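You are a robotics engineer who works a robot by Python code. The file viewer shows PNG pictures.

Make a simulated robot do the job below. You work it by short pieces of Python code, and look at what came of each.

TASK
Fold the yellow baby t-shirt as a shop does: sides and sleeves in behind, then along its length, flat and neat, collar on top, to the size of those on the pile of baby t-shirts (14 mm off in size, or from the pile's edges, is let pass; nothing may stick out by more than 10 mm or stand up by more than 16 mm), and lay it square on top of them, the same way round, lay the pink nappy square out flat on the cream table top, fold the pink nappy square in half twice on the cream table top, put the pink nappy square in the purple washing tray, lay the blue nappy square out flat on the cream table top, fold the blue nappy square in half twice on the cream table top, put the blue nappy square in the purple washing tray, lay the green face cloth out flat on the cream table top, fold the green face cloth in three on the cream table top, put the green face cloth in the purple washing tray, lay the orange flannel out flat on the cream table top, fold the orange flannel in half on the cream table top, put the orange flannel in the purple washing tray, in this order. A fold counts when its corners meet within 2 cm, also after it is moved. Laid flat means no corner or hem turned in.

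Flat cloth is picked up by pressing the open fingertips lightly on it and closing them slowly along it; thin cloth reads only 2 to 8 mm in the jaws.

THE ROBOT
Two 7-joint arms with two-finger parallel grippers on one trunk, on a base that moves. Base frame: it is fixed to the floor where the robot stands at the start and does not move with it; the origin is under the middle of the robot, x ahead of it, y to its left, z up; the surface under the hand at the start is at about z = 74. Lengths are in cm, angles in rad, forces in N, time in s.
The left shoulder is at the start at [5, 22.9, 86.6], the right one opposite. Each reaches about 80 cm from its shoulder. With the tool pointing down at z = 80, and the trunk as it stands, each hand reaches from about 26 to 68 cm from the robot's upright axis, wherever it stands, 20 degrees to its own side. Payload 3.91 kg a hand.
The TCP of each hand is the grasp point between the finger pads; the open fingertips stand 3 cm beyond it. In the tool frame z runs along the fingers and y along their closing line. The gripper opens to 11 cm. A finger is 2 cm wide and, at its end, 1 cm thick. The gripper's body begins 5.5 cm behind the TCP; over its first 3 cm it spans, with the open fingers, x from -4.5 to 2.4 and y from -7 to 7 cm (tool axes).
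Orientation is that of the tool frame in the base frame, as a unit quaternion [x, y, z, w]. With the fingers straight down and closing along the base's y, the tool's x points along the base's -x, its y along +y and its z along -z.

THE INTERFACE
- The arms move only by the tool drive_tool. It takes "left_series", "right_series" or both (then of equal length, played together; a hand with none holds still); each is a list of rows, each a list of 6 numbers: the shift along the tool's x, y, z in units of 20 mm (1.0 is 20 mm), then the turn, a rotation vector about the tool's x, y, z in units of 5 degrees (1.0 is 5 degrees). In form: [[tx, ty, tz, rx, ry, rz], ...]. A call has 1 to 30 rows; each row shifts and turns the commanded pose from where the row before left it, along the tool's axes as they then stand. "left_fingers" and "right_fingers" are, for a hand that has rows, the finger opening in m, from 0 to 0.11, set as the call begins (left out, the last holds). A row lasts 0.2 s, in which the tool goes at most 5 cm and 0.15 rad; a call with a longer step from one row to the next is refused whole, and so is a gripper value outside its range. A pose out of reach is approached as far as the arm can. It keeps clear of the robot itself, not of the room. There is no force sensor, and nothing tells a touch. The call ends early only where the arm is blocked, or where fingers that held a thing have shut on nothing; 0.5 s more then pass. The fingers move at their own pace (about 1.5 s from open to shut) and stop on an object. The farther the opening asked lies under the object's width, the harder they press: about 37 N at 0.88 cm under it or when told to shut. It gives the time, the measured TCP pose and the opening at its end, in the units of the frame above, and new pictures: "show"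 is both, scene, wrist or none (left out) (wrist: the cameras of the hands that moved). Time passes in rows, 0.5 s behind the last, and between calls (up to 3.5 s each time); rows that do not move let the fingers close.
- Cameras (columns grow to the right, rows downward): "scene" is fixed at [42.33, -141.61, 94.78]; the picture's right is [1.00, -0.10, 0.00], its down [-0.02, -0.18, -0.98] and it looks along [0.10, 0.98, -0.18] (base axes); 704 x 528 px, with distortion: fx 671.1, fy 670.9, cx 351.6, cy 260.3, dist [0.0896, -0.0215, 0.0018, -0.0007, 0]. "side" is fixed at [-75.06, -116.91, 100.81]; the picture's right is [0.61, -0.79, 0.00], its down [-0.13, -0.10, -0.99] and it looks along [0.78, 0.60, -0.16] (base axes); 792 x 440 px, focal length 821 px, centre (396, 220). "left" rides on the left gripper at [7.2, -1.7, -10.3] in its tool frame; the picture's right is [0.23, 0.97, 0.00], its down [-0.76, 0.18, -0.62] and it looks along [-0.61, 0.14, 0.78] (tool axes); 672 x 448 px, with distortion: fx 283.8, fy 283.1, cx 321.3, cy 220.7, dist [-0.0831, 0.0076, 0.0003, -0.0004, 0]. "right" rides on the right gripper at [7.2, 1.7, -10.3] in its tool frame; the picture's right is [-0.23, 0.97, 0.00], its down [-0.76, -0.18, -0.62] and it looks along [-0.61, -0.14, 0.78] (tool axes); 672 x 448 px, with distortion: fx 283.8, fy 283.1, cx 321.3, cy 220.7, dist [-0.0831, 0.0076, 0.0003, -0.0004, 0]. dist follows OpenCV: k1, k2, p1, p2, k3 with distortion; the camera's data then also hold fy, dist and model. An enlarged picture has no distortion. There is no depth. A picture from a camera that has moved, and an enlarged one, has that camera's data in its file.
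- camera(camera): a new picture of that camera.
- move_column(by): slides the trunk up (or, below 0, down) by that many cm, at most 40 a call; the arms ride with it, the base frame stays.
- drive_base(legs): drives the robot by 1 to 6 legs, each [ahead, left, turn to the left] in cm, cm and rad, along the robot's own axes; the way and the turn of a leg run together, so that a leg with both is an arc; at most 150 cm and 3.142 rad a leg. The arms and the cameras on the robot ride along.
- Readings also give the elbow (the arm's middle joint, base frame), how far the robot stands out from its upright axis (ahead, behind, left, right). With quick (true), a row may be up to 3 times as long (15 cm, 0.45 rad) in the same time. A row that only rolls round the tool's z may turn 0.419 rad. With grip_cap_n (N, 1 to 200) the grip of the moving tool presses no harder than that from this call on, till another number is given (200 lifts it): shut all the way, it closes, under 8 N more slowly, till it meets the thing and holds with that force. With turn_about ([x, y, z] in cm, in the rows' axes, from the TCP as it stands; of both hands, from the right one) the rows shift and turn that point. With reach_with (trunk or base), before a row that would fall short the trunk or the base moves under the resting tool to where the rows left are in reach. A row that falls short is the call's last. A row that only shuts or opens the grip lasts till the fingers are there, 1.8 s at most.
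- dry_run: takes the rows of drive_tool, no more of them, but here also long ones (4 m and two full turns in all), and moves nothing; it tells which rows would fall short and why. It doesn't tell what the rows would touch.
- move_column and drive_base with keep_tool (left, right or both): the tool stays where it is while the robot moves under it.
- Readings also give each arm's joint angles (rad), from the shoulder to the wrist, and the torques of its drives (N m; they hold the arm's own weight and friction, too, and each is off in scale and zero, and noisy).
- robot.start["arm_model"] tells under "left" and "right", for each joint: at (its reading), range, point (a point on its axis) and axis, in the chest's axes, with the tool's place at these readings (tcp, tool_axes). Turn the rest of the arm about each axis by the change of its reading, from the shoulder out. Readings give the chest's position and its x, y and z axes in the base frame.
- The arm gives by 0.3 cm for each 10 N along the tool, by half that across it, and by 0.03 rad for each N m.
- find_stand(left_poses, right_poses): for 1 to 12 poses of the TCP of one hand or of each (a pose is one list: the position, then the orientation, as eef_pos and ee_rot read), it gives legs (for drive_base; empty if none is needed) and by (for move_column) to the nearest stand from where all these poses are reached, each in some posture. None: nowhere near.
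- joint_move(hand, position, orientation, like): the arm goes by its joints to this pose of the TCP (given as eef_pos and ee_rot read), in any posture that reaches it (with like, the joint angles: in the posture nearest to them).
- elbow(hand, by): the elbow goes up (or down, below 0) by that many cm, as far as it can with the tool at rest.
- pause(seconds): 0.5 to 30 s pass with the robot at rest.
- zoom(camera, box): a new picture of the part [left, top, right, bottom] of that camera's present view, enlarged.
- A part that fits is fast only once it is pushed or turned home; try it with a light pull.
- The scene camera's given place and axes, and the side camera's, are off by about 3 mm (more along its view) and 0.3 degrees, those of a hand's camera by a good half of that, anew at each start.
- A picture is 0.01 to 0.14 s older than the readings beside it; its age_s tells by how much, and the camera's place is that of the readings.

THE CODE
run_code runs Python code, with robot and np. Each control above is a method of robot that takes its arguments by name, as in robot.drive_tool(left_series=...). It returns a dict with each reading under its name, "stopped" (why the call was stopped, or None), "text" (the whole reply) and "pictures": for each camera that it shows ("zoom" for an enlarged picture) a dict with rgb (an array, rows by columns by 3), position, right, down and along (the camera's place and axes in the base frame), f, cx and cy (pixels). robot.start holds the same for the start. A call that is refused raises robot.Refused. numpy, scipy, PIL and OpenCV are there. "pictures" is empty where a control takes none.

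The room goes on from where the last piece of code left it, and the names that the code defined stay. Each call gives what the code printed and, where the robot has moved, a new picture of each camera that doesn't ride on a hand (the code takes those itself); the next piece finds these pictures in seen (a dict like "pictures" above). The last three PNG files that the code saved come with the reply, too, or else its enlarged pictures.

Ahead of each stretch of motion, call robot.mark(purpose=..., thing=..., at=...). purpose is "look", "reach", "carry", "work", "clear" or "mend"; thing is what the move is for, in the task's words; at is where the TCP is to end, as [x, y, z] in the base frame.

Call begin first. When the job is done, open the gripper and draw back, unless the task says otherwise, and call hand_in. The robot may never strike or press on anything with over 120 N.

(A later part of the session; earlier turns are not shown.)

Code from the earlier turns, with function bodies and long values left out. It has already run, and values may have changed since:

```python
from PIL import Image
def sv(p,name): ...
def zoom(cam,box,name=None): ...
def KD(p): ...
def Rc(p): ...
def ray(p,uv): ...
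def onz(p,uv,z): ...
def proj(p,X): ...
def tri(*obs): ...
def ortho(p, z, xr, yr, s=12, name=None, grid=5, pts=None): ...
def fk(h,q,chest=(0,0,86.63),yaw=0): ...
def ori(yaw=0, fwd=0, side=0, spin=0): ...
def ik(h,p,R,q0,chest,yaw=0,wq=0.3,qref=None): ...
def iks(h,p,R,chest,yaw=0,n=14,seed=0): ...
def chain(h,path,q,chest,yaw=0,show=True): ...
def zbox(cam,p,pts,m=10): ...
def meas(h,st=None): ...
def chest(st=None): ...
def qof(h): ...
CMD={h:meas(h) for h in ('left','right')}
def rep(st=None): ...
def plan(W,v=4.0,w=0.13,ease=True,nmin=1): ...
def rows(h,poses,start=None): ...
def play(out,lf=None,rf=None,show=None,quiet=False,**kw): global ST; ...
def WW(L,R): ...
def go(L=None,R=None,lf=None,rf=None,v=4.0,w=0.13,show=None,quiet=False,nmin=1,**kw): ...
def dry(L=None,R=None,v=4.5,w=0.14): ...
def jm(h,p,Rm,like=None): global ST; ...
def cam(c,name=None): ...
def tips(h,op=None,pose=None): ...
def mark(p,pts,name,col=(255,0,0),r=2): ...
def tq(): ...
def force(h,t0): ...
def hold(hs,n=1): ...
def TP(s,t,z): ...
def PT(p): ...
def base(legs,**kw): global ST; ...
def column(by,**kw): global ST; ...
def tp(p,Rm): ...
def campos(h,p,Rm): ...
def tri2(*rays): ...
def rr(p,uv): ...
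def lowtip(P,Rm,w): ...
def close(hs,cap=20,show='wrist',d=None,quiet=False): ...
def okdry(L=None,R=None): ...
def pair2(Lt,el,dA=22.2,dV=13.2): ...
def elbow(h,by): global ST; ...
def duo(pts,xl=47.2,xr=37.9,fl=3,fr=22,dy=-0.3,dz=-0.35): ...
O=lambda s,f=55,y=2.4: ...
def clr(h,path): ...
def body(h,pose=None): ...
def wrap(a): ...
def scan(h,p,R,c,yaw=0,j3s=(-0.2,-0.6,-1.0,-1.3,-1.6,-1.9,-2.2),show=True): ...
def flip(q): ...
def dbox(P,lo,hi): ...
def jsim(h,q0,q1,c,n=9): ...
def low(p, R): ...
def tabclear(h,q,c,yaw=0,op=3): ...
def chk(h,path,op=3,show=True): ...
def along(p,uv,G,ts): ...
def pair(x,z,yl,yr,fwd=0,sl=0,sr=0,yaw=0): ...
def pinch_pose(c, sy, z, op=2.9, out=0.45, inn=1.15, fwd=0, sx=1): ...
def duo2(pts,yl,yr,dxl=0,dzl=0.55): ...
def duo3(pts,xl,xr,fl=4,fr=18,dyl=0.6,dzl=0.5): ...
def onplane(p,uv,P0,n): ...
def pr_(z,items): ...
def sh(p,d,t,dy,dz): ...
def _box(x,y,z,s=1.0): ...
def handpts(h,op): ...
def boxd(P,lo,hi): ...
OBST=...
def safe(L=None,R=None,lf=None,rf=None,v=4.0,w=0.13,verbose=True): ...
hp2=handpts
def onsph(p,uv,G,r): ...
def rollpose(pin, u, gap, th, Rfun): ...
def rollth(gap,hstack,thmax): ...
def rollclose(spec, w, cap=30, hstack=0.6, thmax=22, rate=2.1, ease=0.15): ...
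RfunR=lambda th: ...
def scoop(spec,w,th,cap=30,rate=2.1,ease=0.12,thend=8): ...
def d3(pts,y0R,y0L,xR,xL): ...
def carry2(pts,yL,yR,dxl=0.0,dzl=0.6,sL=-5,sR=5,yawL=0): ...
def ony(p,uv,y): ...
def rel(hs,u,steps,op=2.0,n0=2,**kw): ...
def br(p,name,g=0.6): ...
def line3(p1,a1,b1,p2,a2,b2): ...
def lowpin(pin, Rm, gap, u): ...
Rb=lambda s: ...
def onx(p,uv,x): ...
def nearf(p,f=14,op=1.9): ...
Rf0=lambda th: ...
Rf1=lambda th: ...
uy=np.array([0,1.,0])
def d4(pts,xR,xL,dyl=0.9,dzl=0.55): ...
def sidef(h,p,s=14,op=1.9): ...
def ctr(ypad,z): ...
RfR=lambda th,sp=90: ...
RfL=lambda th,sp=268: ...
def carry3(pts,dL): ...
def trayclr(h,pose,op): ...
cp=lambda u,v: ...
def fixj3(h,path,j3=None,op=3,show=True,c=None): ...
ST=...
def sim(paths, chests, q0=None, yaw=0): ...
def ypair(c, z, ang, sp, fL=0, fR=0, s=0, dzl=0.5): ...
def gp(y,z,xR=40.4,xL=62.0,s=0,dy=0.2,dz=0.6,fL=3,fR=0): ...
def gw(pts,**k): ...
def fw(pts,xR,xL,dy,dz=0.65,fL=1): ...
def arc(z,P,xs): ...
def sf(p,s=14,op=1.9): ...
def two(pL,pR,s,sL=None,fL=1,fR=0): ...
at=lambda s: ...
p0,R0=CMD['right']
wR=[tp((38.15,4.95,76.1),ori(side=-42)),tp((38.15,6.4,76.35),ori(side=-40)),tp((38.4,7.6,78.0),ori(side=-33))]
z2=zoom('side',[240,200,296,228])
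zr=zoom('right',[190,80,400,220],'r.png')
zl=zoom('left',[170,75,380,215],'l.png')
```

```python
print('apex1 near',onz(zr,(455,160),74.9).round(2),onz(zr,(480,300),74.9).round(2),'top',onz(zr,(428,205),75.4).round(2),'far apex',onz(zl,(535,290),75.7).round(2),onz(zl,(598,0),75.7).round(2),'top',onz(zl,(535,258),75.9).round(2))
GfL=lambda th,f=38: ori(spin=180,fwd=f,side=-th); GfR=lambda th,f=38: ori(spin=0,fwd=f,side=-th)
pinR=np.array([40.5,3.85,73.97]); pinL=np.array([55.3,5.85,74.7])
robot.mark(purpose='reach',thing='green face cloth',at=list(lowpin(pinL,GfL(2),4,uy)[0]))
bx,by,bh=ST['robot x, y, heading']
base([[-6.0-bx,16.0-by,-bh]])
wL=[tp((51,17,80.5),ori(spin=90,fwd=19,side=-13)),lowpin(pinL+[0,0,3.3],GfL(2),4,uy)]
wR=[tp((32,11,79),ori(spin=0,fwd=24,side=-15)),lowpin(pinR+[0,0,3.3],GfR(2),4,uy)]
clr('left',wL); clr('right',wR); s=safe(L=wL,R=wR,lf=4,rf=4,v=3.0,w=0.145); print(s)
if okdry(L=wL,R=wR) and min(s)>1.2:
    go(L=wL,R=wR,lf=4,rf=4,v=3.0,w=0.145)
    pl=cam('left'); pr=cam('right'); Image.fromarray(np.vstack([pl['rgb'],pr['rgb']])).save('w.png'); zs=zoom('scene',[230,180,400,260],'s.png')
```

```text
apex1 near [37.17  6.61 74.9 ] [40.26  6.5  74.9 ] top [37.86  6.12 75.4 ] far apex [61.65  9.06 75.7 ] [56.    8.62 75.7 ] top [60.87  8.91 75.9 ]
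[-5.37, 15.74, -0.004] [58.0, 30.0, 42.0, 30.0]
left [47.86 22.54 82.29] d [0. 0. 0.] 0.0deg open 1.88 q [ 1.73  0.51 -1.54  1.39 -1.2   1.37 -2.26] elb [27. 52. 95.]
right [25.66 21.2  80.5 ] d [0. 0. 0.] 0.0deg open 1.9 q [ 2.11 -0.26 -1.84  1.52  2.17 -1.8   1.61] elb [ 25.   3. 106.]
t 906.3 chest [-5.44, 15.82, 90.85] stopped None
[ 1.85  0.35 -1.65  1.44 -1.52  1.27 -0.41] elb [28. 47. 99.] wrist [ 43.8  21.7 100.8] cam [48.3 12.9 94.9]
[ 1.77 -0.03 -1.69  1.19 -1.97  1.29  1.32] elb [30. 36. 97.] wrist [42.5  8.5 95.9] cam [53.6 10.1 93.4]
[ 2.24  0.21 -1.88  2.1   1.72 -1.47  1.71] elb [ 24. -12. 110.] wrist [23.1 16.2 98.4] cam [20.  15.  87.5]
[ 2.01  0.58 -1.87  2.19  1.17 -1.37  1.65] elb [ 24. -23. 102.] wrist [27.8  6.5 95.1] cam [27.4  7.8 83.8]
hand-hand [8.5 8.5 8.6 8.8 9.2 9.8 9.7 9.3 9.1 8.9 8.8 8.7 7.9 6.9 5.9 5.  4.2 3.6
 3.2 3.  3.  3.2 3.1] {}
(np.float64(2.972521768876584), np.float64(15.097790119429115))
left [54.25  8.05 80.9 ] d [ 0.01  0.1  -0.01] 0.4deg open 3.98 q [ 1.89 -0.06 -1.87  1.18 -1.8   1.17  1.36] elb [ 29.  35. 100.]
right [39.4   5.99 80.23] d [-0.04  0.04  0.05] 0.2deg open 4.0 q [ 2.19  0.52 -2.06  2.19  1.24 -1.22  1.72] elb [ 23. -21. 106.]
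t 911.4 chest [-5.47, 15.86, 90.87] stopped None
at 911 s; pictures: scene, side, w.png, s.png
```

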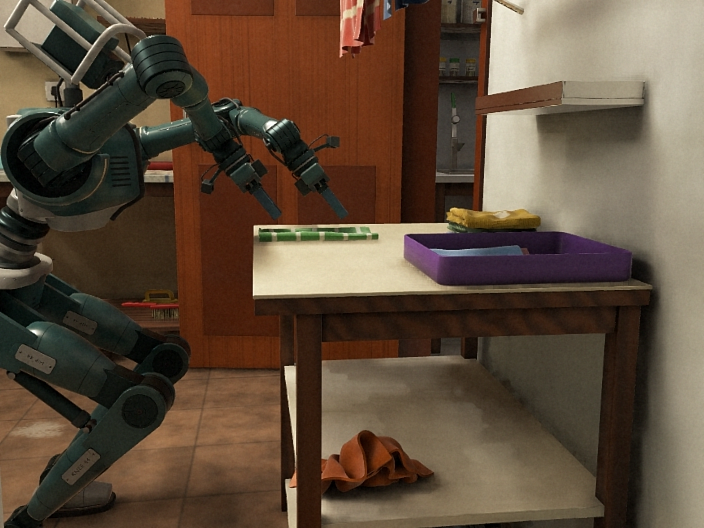

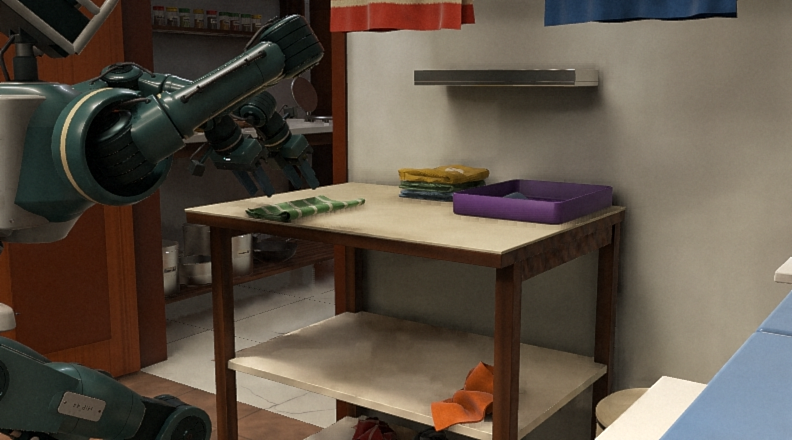

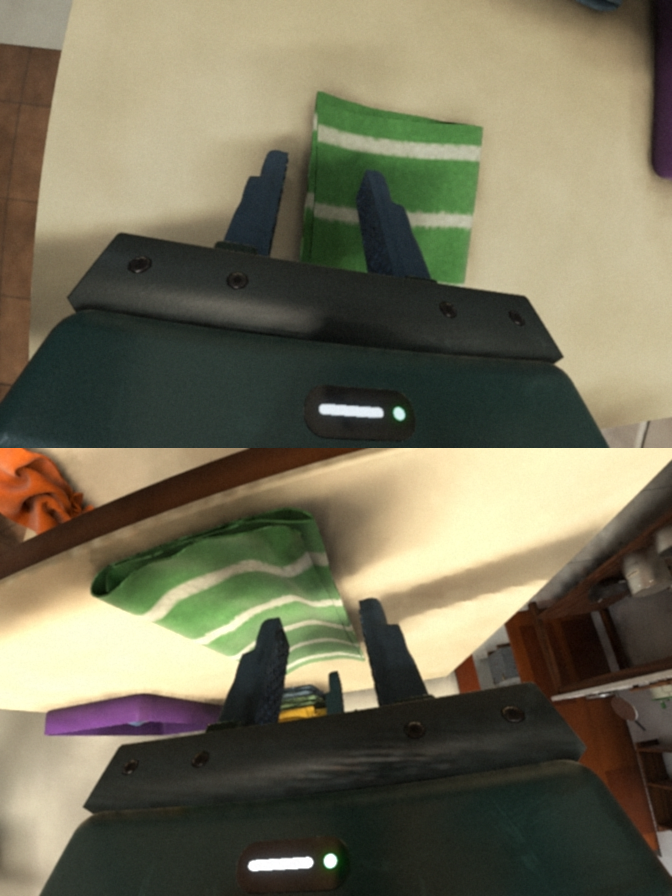

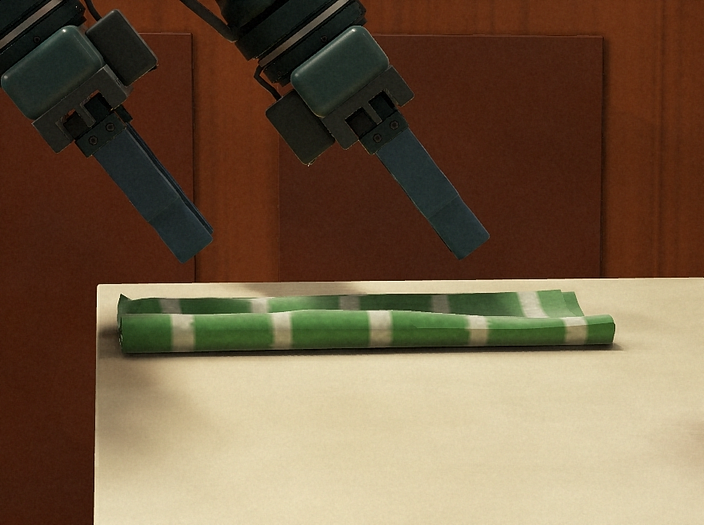

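```python
zl=zoom('left',[250,80,410,270]); br(zl,'l.png',0.7)
print('L apex',onz(pl,(308,175),75.6).round(2),onz(pl,(302,255),75.6).round(2),'edge',onz(pl,(45,170),74.55).round(2),onz(pl,(33,280),74.55).round(2))
print('R apex',onz(pr,(314,70),74.9).round(2),onz(pr,(328,115),74.9).round(2),onz(pr,(342,153),74.9).round(2),'edge',onz(pr,(560,115),73.7).round(2),onz(pr,(530,155),73.7).round(2),onz(pr,(640,25),73.7).round(2))
```

```text
L apex [56.33  8.37 75.6 ] [51.29  7.8  75.6 ] edge [53.59 24.43 74.55] [46.67 24.11 74.55]
R apex [37.16  6.57 74.9 ] [40.56  6.61 74.9 ] [45.25  6.83 74.9 ] edge [47.27 22.97 73.7 ] [54.62 24.4  73.7 ] [39.09 22.28 73.7 ]
at 911 s; pictures: l.png
```

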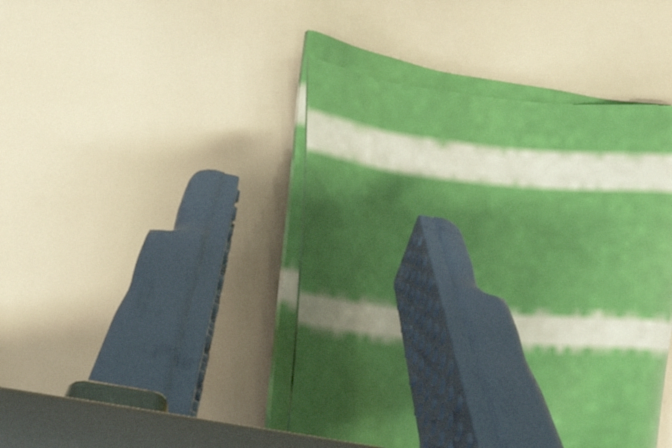

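```python
pinR=np.array([40.5,3.9,73.97]); pinL=np.array([55.3,5.6,74.78])
wL=[lowpin(pinL+[0,0,1.3],GfL(2),4,uy),lowpin(pinL,GfL(2),4,uy)]; wR=[lowpin(pinR+[0,0,1.3],GfR(2),4,uy),lowpin(pinR,GfR(2),4,uy)]
if okdry(L=wL,R=wR):
    go(L=wL,R=wR,v=[1.3,0.7])
zs=zoom('scene',[250,200,390,250],'s.png'); zl=zoom('left',[240,100,420,260],'l.png'); zr=zoom('right',[230,90,410,230],'r.png')
```

```text
left [54.23  7.75 77.75] d [-0.01  0.05  0.06] 0.2deg open 3.98 q [ 1.84 -0.07 -1.91  1.19 -1.84  1.13  1.41] elb [29. 35. 98.]
right [39.44  6.06 76.98] d [-0.    0.06  0.1 ] 0.3deg open 4.0 q [ 2.12  0.5  -2.09  2.2   1.12 -1.21  1.79] elb [ 24. -20. 105.]
t 912.6 chest [-5.49, 15.86, 90.87] stopped None
at 913 s; pictures: scene, side, s.png, l.png, r.png
```

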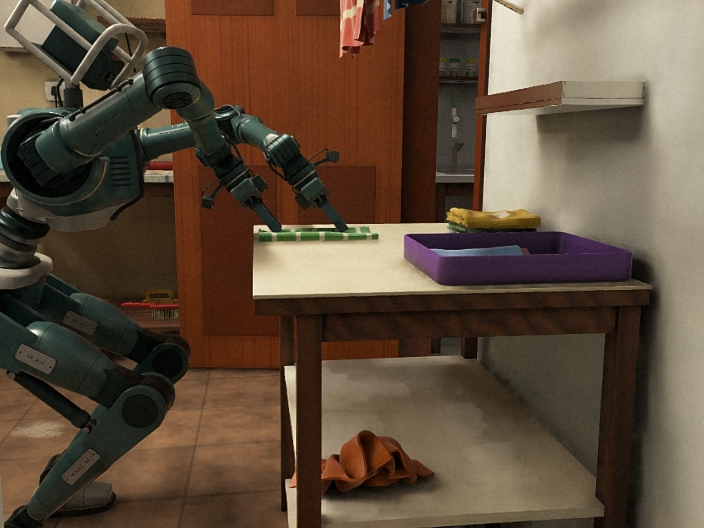

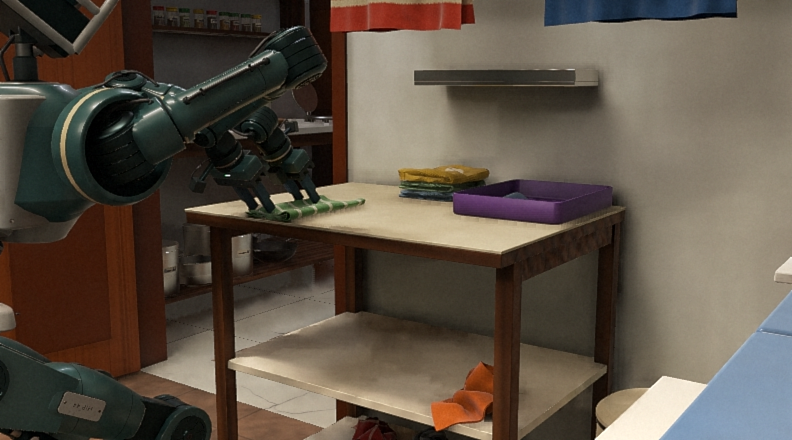

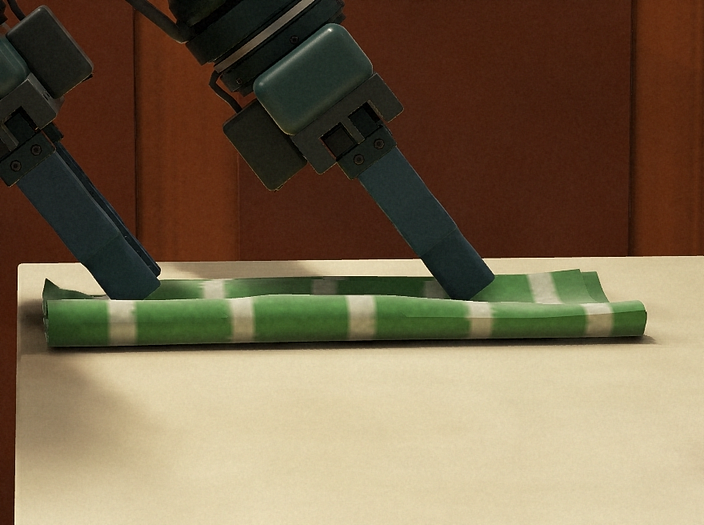

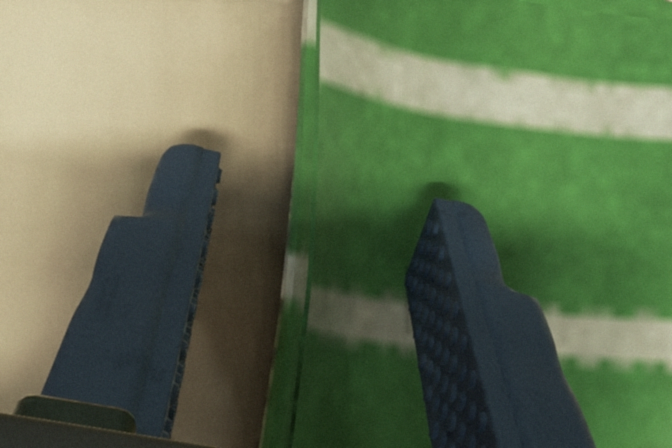

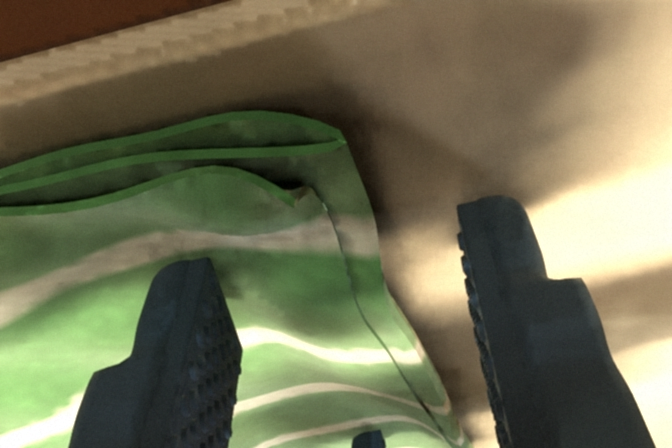

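```python
robot.mark(purpose='carry',thing='green face cloth',at=[54,25,77.6])
pinR[2]=73.83; pinL[2]=74.6
wL=[lowpin(pinL,GfL(1),4,uy),lowpin(pinL+[0,4,0],GfL(1),4,uy)]; wR=[lowpin(pinR,GfR(1),4,uy),lowpin(pinR+[0,4,0],GfR(1),4,uy)]
if okdry(L=wL,R=wR):
    go(L=wL,R=wR,v=[0.2,1.0])
zs=zoom('scene',[250,200,390,250],'s.png'); zl=zoom('left',[240,100,420,260],'l.png'); zr=zoom('right',[230,90,410,230],'r.png')
```

```text
left [54.17 11.63 77.69] d [-0.07 -0.02  0.15] 0.5deg open 3.98 q [ 1.87  0.04 -1.94  1.32 -1.86  1.11  1.43] elb [29. 38. 99.]
right [39.36 10.   76.99] d [-0.08  0.05  0.22] 0.4deg open 4.03 q [ 2.1   0.37 -2.05  2.13  1.16 -1.22  1.85] elb [ 25. -17. 105.]
t 914.2 chest [-5.49, 15.84, 90.8] stopped None
at 914 s; pictures: scene, side, s.png, l.png, r.png
```

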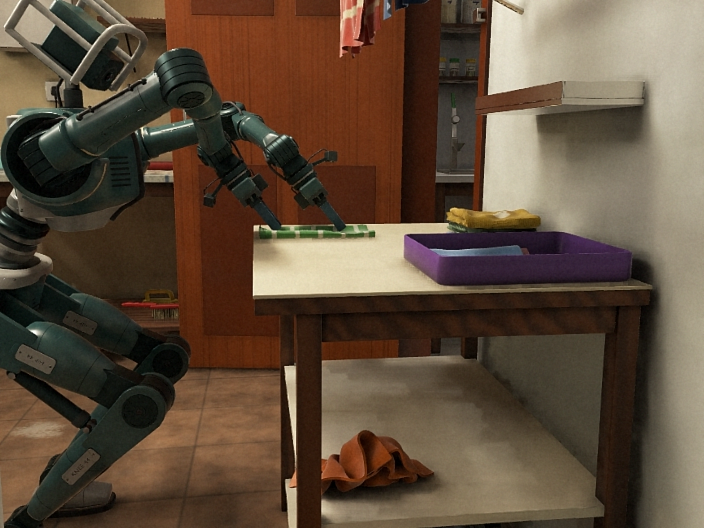

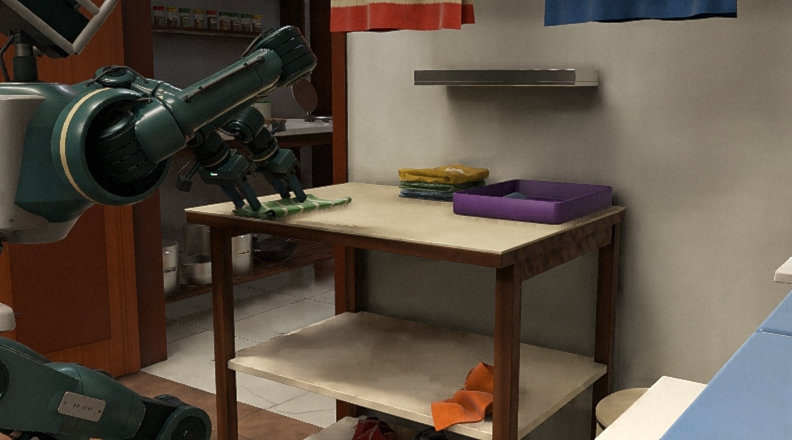

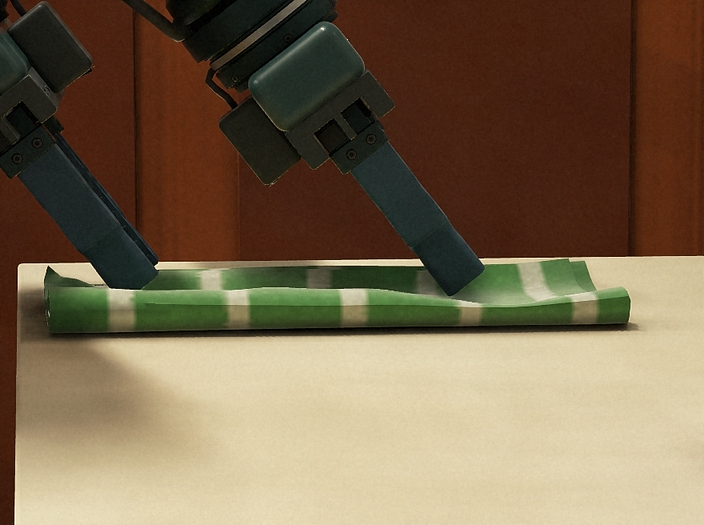

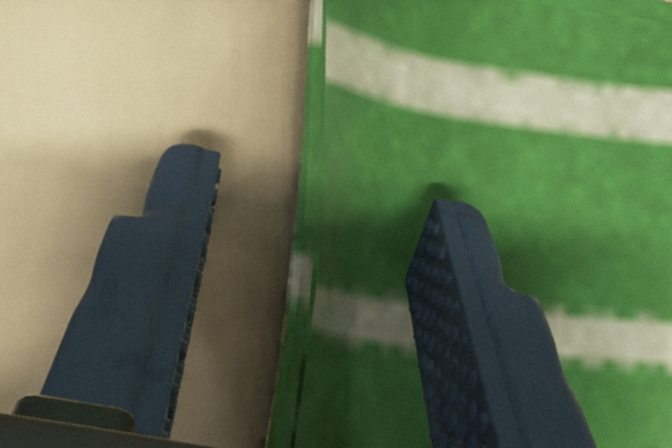

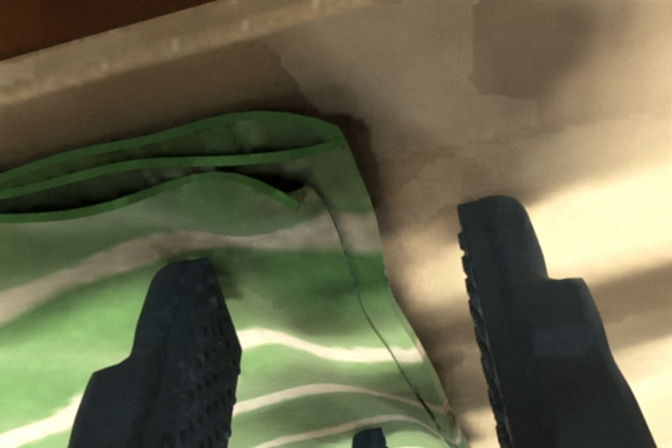

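```python
dR_=np.array([-0.3,17.9,0]); dL_=np.array([-0.3,17.7,0])
wL=[lowpin(pinL+dL_-[0,1.7,0],GfL(1),4,uy),lowpin(pinL+dL_,GfL(12),4,uy)]; wR=[lowpin(pinR+dR_-[0,1.7,0],GfR(1),4,uy),lowpin(pinR+dR_,GfR(12),4,uy)]
clr('right',wR)
if okdry(L=wL,R=wR) and min(safe(L=wL,R=wR))>1.2:
    go(L=wL,R=wR,v=[1.6,0.9],w=0.08)
pl=cam('left'); pr=cam('right')
zs=zoom('scene',[250,200,390,250],'s.png'); zl=zoom('left',[230,40,450,240],'l.png'); zr=zoom('right',[230,40,450,240],'r.png')
```

```text
[ 1.92  0.03 -1.85  1.82  1.19 -1.39  1.85] elb [ 29.  -6. 101.] wrist [27.4 22.4 91.7] cam [27.1 23.9 80.4]
[ 1.89 -0.13 -1.84  1.64  1.24 -1.54  1.72] elb [ 29.  -1. 100.] wrist [27.4 27.5 91. ] cam [27.1 26.8 79.6]
hand-hand [3.1 3.1 3.1 3.1 3.2 3.2] {}
left [53.91 25.93 77.24] d [-0.03  0.05  0.14] 0.3deg open 3.98 q [ 1.89  0.55 -1.97  1.67 -1.92  0.89  1.4 ] elb [26. 53. 99.]
right [39.09 24.32 76.62] d [-0.05 -0.06  0.29] 0.3deg open 4.06 q [ 2.02 -0.17 -1.95  1.65  1.37 -1.41  1.76] elb [ 27.   0. 103.]
t 917.0 chest [-5.5, 15.84, 90.87] stopped None
at 917 s; pictures: scene, side, s.png, l.png, r.png
```

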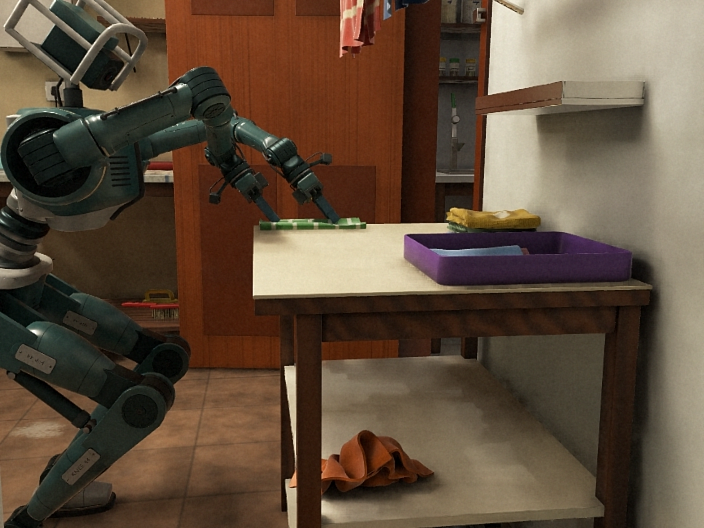

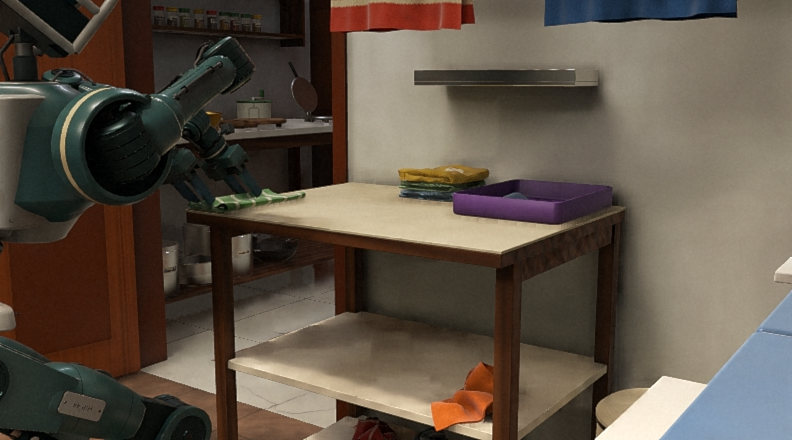

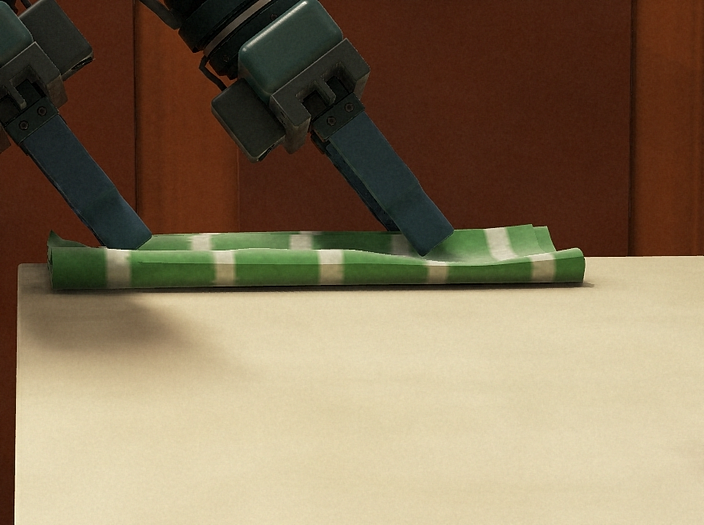

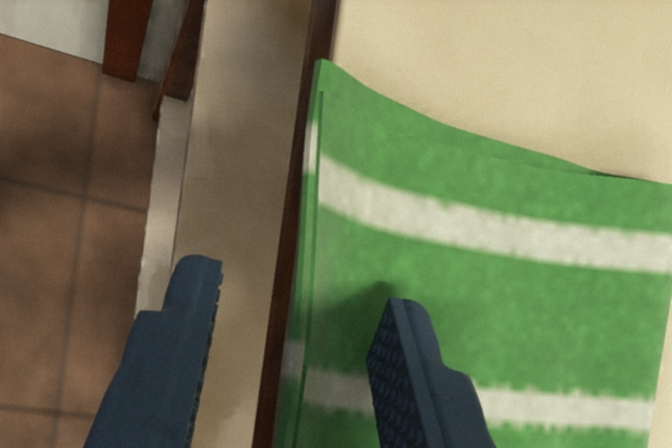

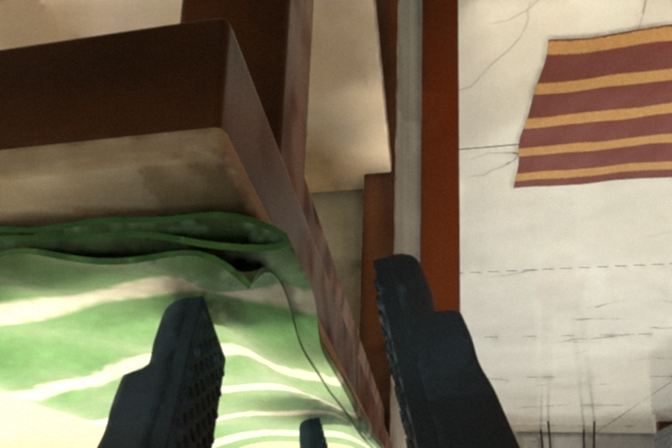

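```python
print('L edge',onz(zl,(338,5),74.5).round(2),onz(zl,(333,55),74.5).round(2),'apex',onz(zl,(298,250),75.6).round(2),'hem',onz(zl,(312,250),75.75).round(2))
print('R edge',onz(zr,(222,135),73.7).round(2),onz(zr,(262,208),73.7).round(2),'apex',onz(zr,(288,238),74.9).round(2),onz(zr,(320,335),74.9).round(2))
print(pinL+dL_,pinR+dR_)
```

```text
L edge [63.6  25.57 74.5 ] [62.34 25.46 74.5 ] apex [56.98 25.81 75.6 ] hem [57.03 25.51 75.75]
R edge [35.12 23.64 73.7 ] [37.32 23.77 73.7 ] apex [36.28 24.56 74.9 ] [41.37 24.41 74.9 ]
[55.  23.3 74.6] [40.2  21.8  73.83]
at 917 s; pictures: none, as the robot has not moved
```

```python
pL2=np.array([55.0,24.5,74.62]); pR2=np.array([40.2,23.1,73.92])
wL=[lowpin(pL2,GfL(31),4,uy)]; wR=[lowpin(pR2,GfR(31),4,uy)]
ths=[37,43,43,41,37,31,26,22,22]
gaps=[max(0.5,4-2.1*(0.2*i+0.12)) for i in range(1,10)]
out={'left':[lowpin(pL2+[0,0,0.12*max(0,1-g/1.5)],GfL(t),g,uy) for g,t in zip(gaps,ths)],'right':[lowpin(pR2+[0,0,0.12*max(0,1-g/1.5)],GfR(t),g,uy) for g,t in zip(gaps,ths)]}
clr('right',[wR[0],out['right'][1]]); clr('left',[wL[0],out['left'][1]])
ok=okdry(L=wL+out['left'],R=wR+out['right']); s=safe(L=wL+out['left'][:3],R=wR+out['right'][:3]); print(ok,s)
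```

```text
[ 1.81 -0.35 -1.87  1.37  1.23 -1.79  1.48] elb [27.  5. 97.] wrist [27.5 34.  88.3] cam [27.1 29.7 77.7]
[ 1.67 -0.38 -1.82  1.29  1.05 -1.99  1.3 ] elb [27.  6. 93.] wrist [27.5 35.5 86.2] cam [27.1 30.  76.6]
[ 1.66  0.76 -1.75  1.72 -1.95  0.7   1.36] elb [23. 59. 93.] wrist [42.2 35.5 89. ] cam [53.3 35.7 86. ]
[ 1.52  0.82 -1.63  1.72 -1.91  0.55  1.34] elb [22. 60. 90.] wrist [42.2 37.8 86.8] cam [53.3 37.4 83.8]
hand-hand [3.3 3.3 3.3 3.4 3.4 3.4] {}
True (np.float64(3.264226887150283), np.float64(29.57815860192289))
at 917 s; pictures: scene, side
```

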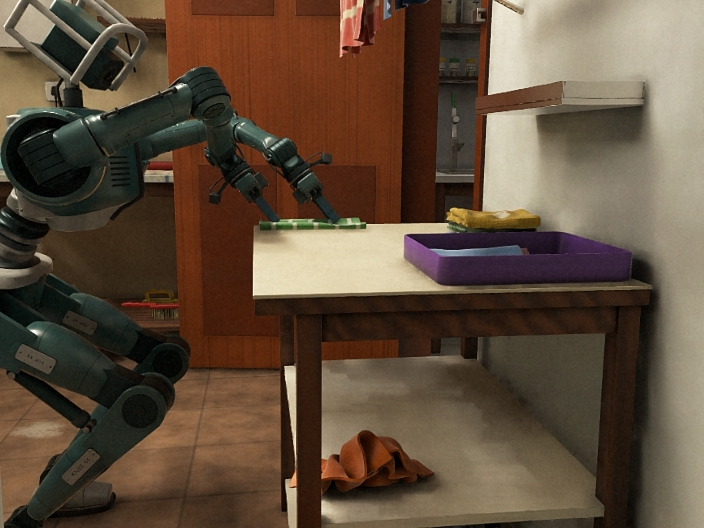

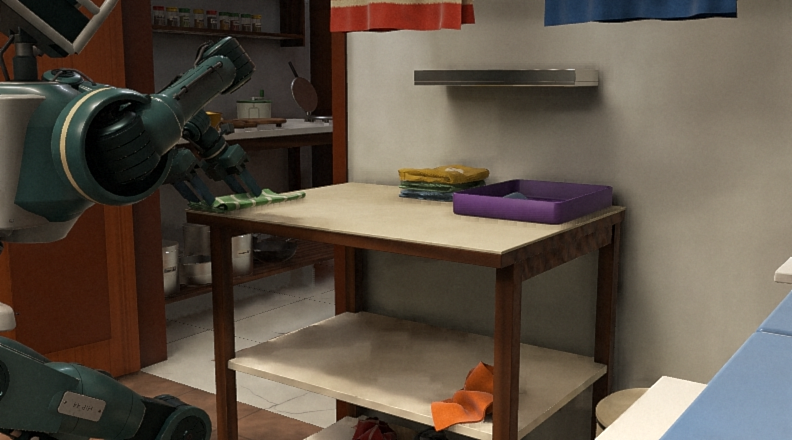

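```python
ths=[34,36,36,36,34,30,26,23,23]
out={'left':[lowpin(pL2+[0,0,0.12*max(0,1-g/1.5)],GfL(t),g,uy) for g,t in zip(gaps,ths)],'right':[lowpin(pR2+[0,0,0.12*max(0,1-g/1.5)],GfR(t),g,uy) for g,t in zip(gaps,ths)]}
if okdry(L=wL+out['left'],R=wR+out['right']):
    robot.mark(purpose='reach',thing='green face cloth',at=list(out['left'][-1][0]))
    go(L=wL,R=wR,v=0.8,w=0.085,quiet=True)
    zl0=zoom('left',[230,80,450,240]); zr0=zoom('right',[230,80,450,240])
    play(out,lf=0,rf=0,grip_cap_n=30)
    zl=zoom('left',[230,80,450,240]); zr=zoom('right',[230,80,450,240])
    Image.fromarray(np.vstack([np.hstack([zl0['rgb'],zr0['rgb']]),np.hstack([zl['rgb'],zr['rgb']])])).save('w.png')
    zs=zoom('scene',[250,200,390,250],'s.png')
```

```text
left [53.78 25.94 77.69] d [-0.16  0.05  0.34] 0.2deg open 0.28 q [ 1.84  0.64 -1.92  1.7  -1.92  0.76  1.43] elb [25. 56. 97.]
right [39.09 24.58 77.18] d [-0.05  0.09  0.53] 0.9deg open 0.34 q [ 1.92 -0.24 -1.88  1.53  1.31 -1.66  1.6 ] elb [ 27.   2. 100.]
t 920.2 chest [-5.56, 15.86, 90.81] stopped None
at 920 s; pictures: scene, side, w.png, s.png
```

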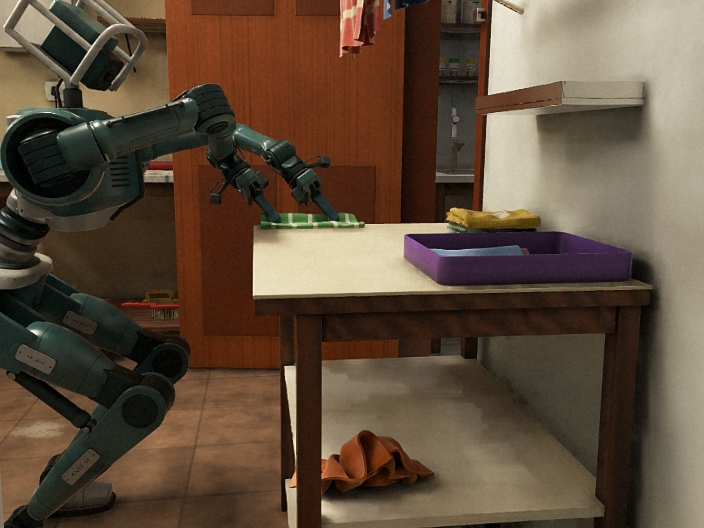

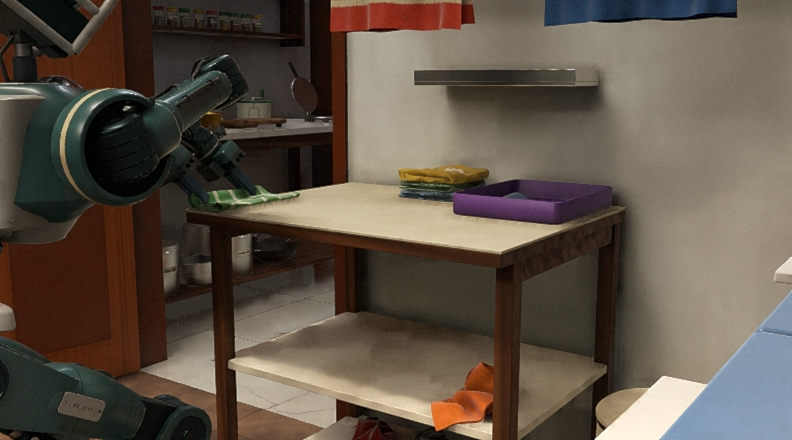

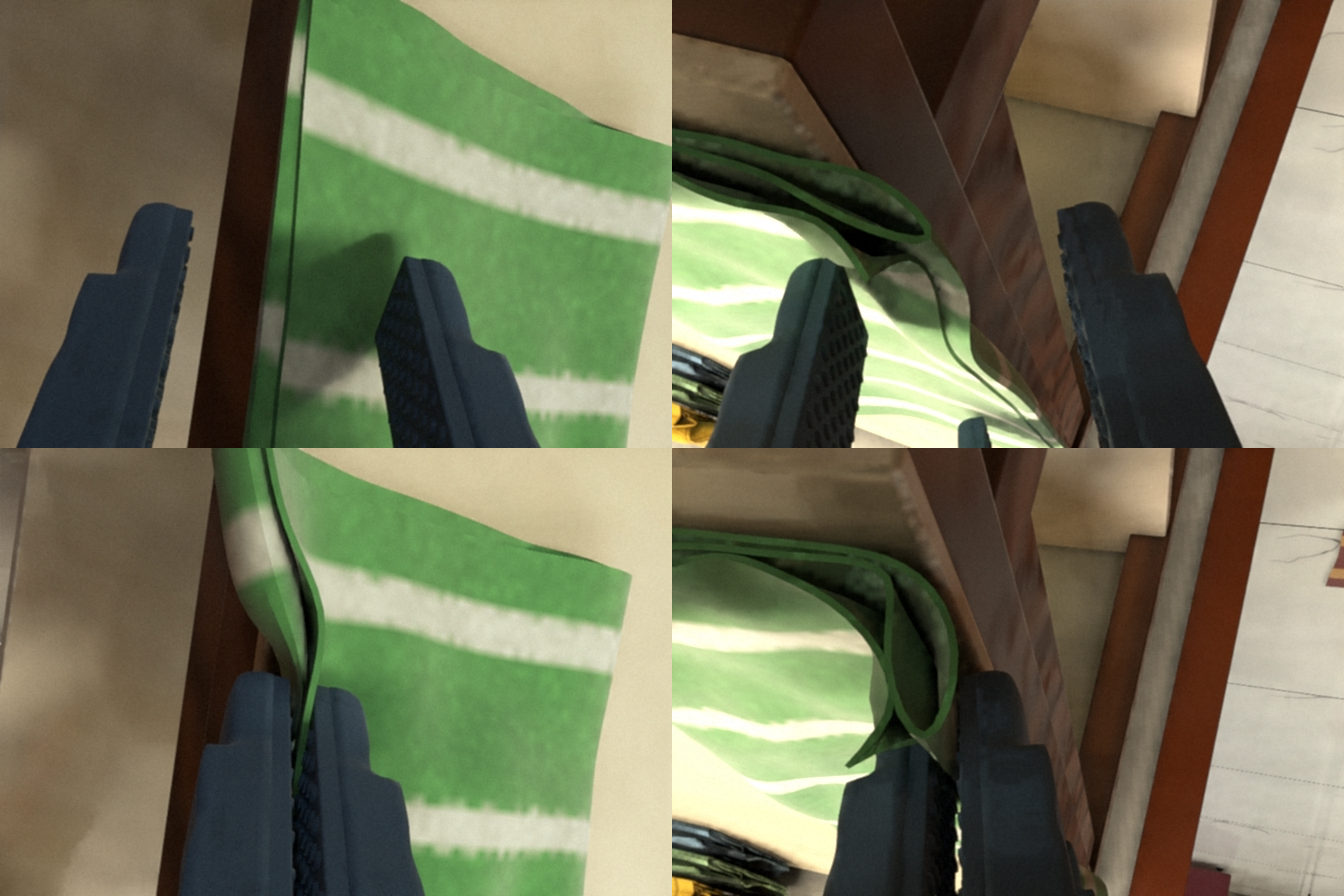

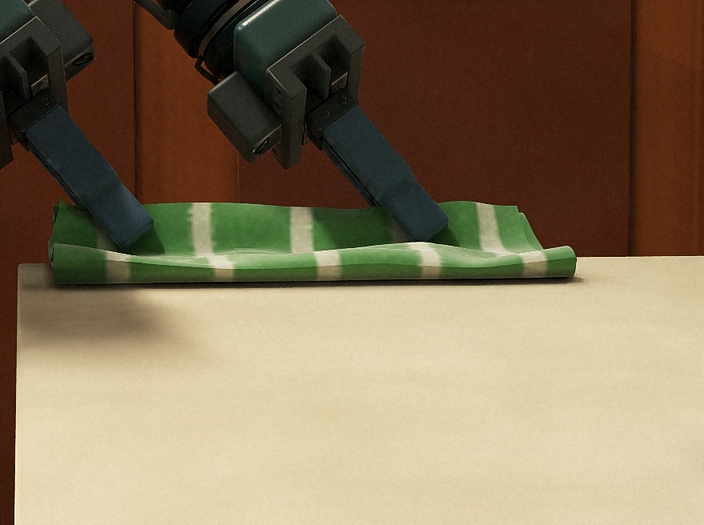

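```python
tR=meas('right')[0]+3*meas('right')[1][:,2]; tL=meas('left')[0]+3*meas('left')[1][:,2]; print(tR,tL,tL-tR)
dLR=np.array([14.7,1.35,0.6])
def gc(pts):
    return [tp(np.array((x,y,z))+dLR,GfL(s,f)) for x,y,z,s,f in pts],[tp((x,y,z),GfR(s,f)) for x,y,z,s,f in pts]
lift=[(41,23.0,76.8,28,38),(41,19.5,82,40,38),(41.3,14.5,87.5,48,38),(42,11,90,50,38)]
wL,wR=gc(lift); clr('left',wL); clr('right',wR); print(okdry(L=wL,R=wR),safe(L=wL,R=wR))
into=[(56.8,-37,90,50,38),(64,-40,89.3,52,39),(69.6,-41.5,88,52,40),(69.8,-39.5,84,45,39),(69.8,-36.5,80.3,35,38),(69.8,-34,77.7,27,38)]
iL,iR=gc(into)
q0={'left':chain('left',wL,qof('left'),chest()[0],show=False)[-1][0],'right':chain('right',wR,qof('right'),chest()[0],show=False)[-1][0]}
for by_ in (-32,-37):
    print(by_); sim({'left':iL,'right':iR},[(9.3,by_,90.9)]*len(iL),q0)
for h,W in (('left',iL),('right',iR)):
    for w_ in W:
        P=hp2(h,0.4)@w_[1].T+w_[0]
        print(h,trayclr(h,w_,0.4),{k:round(float(dbox(P,*b)),1) for k,b in OBST.items()})
```

```text
[40.96485118 23.64069109 75.03462548] [55.62378854 25.00940952 75.51412197] [14.65893736  1.36871843  0.47949649]
[ 1.74  0.68 -1.74  1.7  -1.91  0.81  1.38] elb [24. 57. 95.] wrist [42.2 32.5 92.7] cam [53.2 32.9 89.8]
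[ 1.71  0.67 -1.6   1.69 -1.84  0.76  1.43] elb [25. 56. 94.] wrist [42.2 32.  95.9] cam [53.2 31.7 92.9]
[ 1.74  0.57 -1.52  1.62 -1.8   0.75  1.51] elb [26. 54. 95.] wrist [42.5 28.7 99.7] cam [53.5 28.1 96.8]
[ 1.76  0.46 -1.5   1.52 -1.79  0.76  1.54] elb [28. 51. 96.] wrist [ 43.2  25.6 101.7] cam [54.2 24.9 98.9]
[ 1.97 -0.26 -1.88  1.5   1.36 -1.7   1.52] elb [ 27.   3. 102.] wrist [27.5 31.1 92.1] cam [27.1 27.3 81.3]
[ 2.16 -0.27 -1.95  1.51  1.52 -1.75  1.36] elb [ 24.   3. 106.] wrist [27.5 30.6 95.3] cam [27.1 24.7 85.5]
[ 2.36 -0.2  -2.03  1.6   1.63 -1.73  1.21] elb [ 21.   1. 112.] wrist [27.8 27.4 99.1] cam [27.4 20.1 90.3]
[ 2.44 -0.12 -2.08  1.67  1.65 -1.7   1.14] elb [ 20.  -2. 114.] wrist [ 28.5  24.3 101.1] cam [28.1 16.7 92.6]
hand-hand [3.2 3.2 3.3 3.3 3.3 3.3 3.3] {}
True (np.float64(3.22008584171221), np.float64(16.92291980849003))
-32
left
  tip [ 71.5 -35.6  90.6] [ 1.76  0.46 -1.5   1.52 -1.8   0.76  1.55] err 0.00 0.0 elb [42.  3. 96.] wr [ 58. -22. 102.] reach 47
  tip [ 78.7 -38.6  89.9] [ 1.69  0.24 -1.45  1.11 -1.68  0.69  1.29] err 0.00 0.0 elb [45. -4. 95.] wr [ 65. -25. 100.] reach 54
  tip [ 84.3 -40.2  88.6] [ 1.65  0.   -1.38  0.64 -1.51  0.68  0.92] err 0.00 0.0 elb [ 45. -11.  94.] wr [ 70. -27.  99.] reach 59
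  tip [ 84.5 -38.2  84.6] [ 1.63  0.02 -1.44  0.64 -1.52  0.72  0.86] err 0.00 0.0 elb [ 45. -10.  93.] wr [ 71. -26.  97.] reach 59
  tip [ 84.5 -35.2  80.9] [ 1.62  0.04 -1.5   0.65 -1.57  0.79  0.82] err 0.00 0.0 elb [ 45. -10.  93.] wr [ 71. -25.  95.] reach 59
  tip [ 84.5 -32.6  78.3] [ 1.61  0.06 -1.55  0.68 -1.65  0.83  0.81] err 0.00 0.0 elb [45. -9. 92.] wr [ 71. -25.  94.] reach 59
right
  tip [ 56.8 -37.   90. ] [ 2.45 -0.11 -2.08  1.68  1.65 -1.7   1.15] err 0.00 0.0 elb [ 35. -50. 114.] wr [ 43. -24. 101.] reach 44
  tip [ 64.  -40.   89.3] [ 2.29 -0.04 -2.13  1.54  1.44 -1.68  1.  ] err 0.00 0.0 elb [ 38. -52. 111.] wr [ 50. -27. 100.] reach 47
  tip [ 69.6 -41.5  88. ] [ 2.14  0.   -2.1   1.38  1.25 -1.66  0.88] err 0.00 0.0 elb [ 41. -53. 107.] wr [ 55. -28.  98.] reach 50
  tip [ 69.8 -39.5  84. ] [ 2.04 -0.   -2.05  1.35  1.23 -1.63  0.97] err 0.00 0.0 elb [ 42. -53. 104.] wr [ 56. -27.  96.] reach 50
  tip [ 69.8 -36.5  80.3] [ 1.94 -0.01 -1.97  1.31  1.21 -1.58  1.08] err 0.00 0.0 elb [ 43. -53. 101.] wr [ 56. -27.  95.] reach 51
  tip [ 69.8 -34.   77.7] [ 1.86  0.   -1.9   1.3   1.17 -1.53  1.16] err 0.00 0.0 elb [ 44. -53.  99.] wr [ 56. -26.  93.] reach 51
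-37
left
  tip [ 71.5 -35.6  90.6] [ 1.74  0.59 -1.47  1.58 -1.72  0.76  1.44] err 0.00 0.0 elb [41.  2. 96.] wr [ 58. -22. 102.] reach 46
  tip [ 78.7 -38.6  89.9] [ 1.68  0.37 -1.43  1.2  -1.63  0.7   1.21] err 0.00 0.0 elb [44. -5. 94.] wr [ 65. -25. 100.] reach 53
  tip [ 84.3 -40.2  88.6] [ 1.63  0.16 -1.36  0.79 -1.51  0.7   0.91] err 0.00 0.0 elb [ 45. -11.  93.] wr [ 70. -27.  99.] reach 58
  tip [ 84.5 -38.2  84.6] [ 1.61  0.17 -1.4   0.78 -1.53  0.74  0.85] err 0.00 0.0 elb [ 45. -11.  92.] wr [ 71. -26.  97.] reach 58
  tip [ 84.5 -35.2  80.9] [ 1.6   0.19 -1.46  0.79 -1.59  0.81  0.79] err 0.00 0.0 elb [ 45. -10.  92.] wr [ 71. -25.  95.] reach 58
  tip [ 84.5 -32.6  78.3] [ 1.6   0.21 -1.52  0.8  -1.66  0.84  0.78] err 0.00 0.0 elb [ 45. -10.  92.] wr [ 71. -25.  94.] reach 58
right
  tip [ 56.8 -37.   90. ] [ 2.38 -0.24 -2.03  1.5   1.65 -1.77  1.11] err 0.01 0.0 elb [ 35. -51. 112.] wr [ 43. -24. 101.] reach 47
  tip [ 64.  -40.   89.3] [ 2.24 -0.18 -2.09  1.37  1.45 -1.73  0.97] err 0.00 0.0 elb [ 39. -53. 109.] wr [ 50. -27. 100.] reach 50
  tip [ 69.6 -41.5  88. ] [ 2.08 -0.14 -2.06  1.21  1.26 -1.7   0.85] err 0.00 0.0 elb [ 41. -54. 105.] wr [ 55. -28.  98.] reach 52
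  tip [ 69.8 -39.5  84. ] [ 1.98 -0.15 -1.99  1.17  1.22 -1.68  0.93] err 0.00 0.0 elb [ 43. -54. 102.] wr [ 56. -27.  96.] reach 53
  tip [ 69.8 -36.5  80.3] [ 1.88 -0.15 -1.9   1.13  1.18 -1.63  1.03] err 0.00 0.0 elb [ 43. -53.  99.] wr [ 56. -27.  95.] reach 54
  tip [ 69.8 -34.   77.7] [ 1.79 -0.15 -1.82  1.11  1.12 -1.58  1.1 ] err 0.00 0.0 elb [ 44. -53.  97.] wr [ 56. -26.  93.] reach 54
left [9.9, 15.7, 10.0, 22.3, 88.6] {'washing1': 3.3, 'washing2': 18.1, 'shelf': 10.7, 'pile': 14.8}
left [11.0, 13.1, 9.9, 16.1, 87.5] {'washing1': 5.6, 'washing2': 18.5, 'shelf': 3.7, 'pile': 13.4}
left [13.2, 11.1, 9.6, 11.3, 86.1] {'washing1': 9.8, 'washing2': 20.4, 'shelf': 0.2, 'pile': 13.2}
left [11.8, 9.8, 5.9, 8.3, 83.2] {'washing1': 11.9, 'washing2': 23.3, 'shelf': 2.1, 'pile': 10.3}
left [10.9, 10.8, 2.5, 6.5, 79.7] {'washing1': 13.6, 'washing2': 25.5, 'shelf': 3.9, 'pile': 7.5}
left [9.7, 12.8, 1.0, 6.2, 77.2] {'washing1': 15.0, 'washing2': 26.2, 'shelf': 5.3, 'pile': 5.4}
right [12.1, 16.0, 14.7, 35.6, 88.0] {'washing1': 7.4, 'washing2': 17.8, 'shelf': 25.7, 'pile': 25.1}
right [9.3, 11.8, 11.0, 28.5, 86.9] {'washing1': 6.5, 'washing2': 16.3, 'shelf': 19.3, 'pile': 20.2}
right [6.9, 9.8, 10.0, 22.9, 85.5] {'washing1': 6.7, 'washing2': 16.5, 'shelf': 14.4, 'pile': 17.2}
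right [4.0, 8.4, 6.5, 21.5, 82.7] {'washing1': 8.9, 'washing2': 20.0, 'shelf': 14.7, 'pile': 14.7}
right [1.9, 9.3, 2.7, 21.0, 79.1] {'washing1': 10.4, 'washing2': 22.4, 'shelf': 15.9, 'pile': 12.4}
right [0.6, 11.4, 0.6, 20.9, 76.6] {'washing1': 11.8, 'washing2': 24.0, 'shelf': 17.4, 'pile': 11.1}
at 920 s; pictures: scene, side
```

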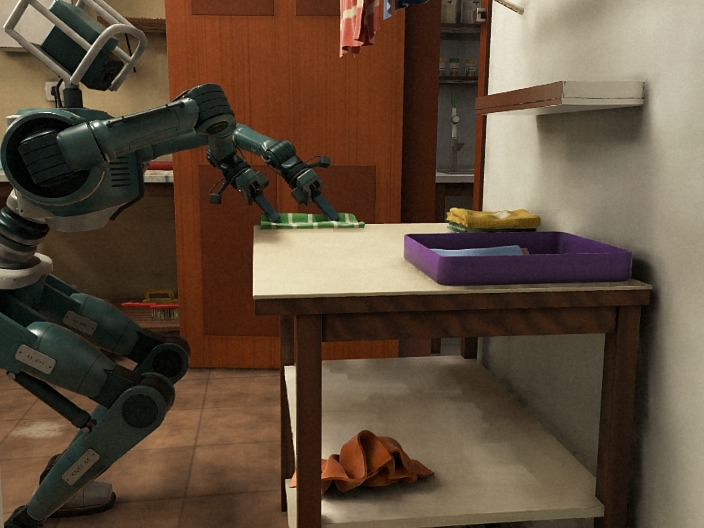

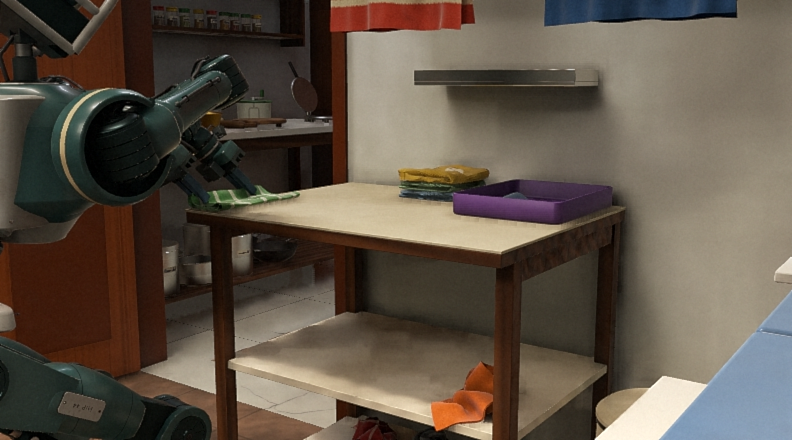

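```python
robot.mark(purpose='carry',thing='green face cloth',at=[82.7,-31,80.5])
lift=[(41,23.2,76.8,28,38),(41,19.5,82,42,38),(41.3,14.5,87,52,38),(41.8,11,89,56,38)]
wL,wR=gc(lift)
if okdry(L=wL,R=wR) and min(safe(L=wL,R=wR))>1.5:
    go(L=wL,R=wR,v=[1.2,2.2,2.4,2.2],w=0.1)
    zs=zoom('scene',[240,130,400,250],'s0.png')
    print(ST['left_opening'],ST['right_opening'])
zd=zoom('side',[190,110,370,230],'d.png')
```

```text
hand-hand [3.2 3.2 3.3 3.3 3.3 3.3 3.3] {}
left [54.63 14.28 90.97] d [-0.02 -0.03  0.05] 0.2deg open 0.28 q [ 1.85  0.5  -1.69  1.58 -1.76  0.53  1.67] elb [27. 52. 98.]
right [40.   12.93 90.38] d [ 0.05 -0.03  0.06] 0.2deg open 0.31 q [ 2.37 -0.14 -2.05  1.66  1.57 -1.81  1.13] elb [ 21.  -1. 112.]
t 922.8 chest [-5.49, 15.86, 90.83] stopped None
0.28 0.31
at 924 s; pictures: scene, side, s0.png, d.png
```

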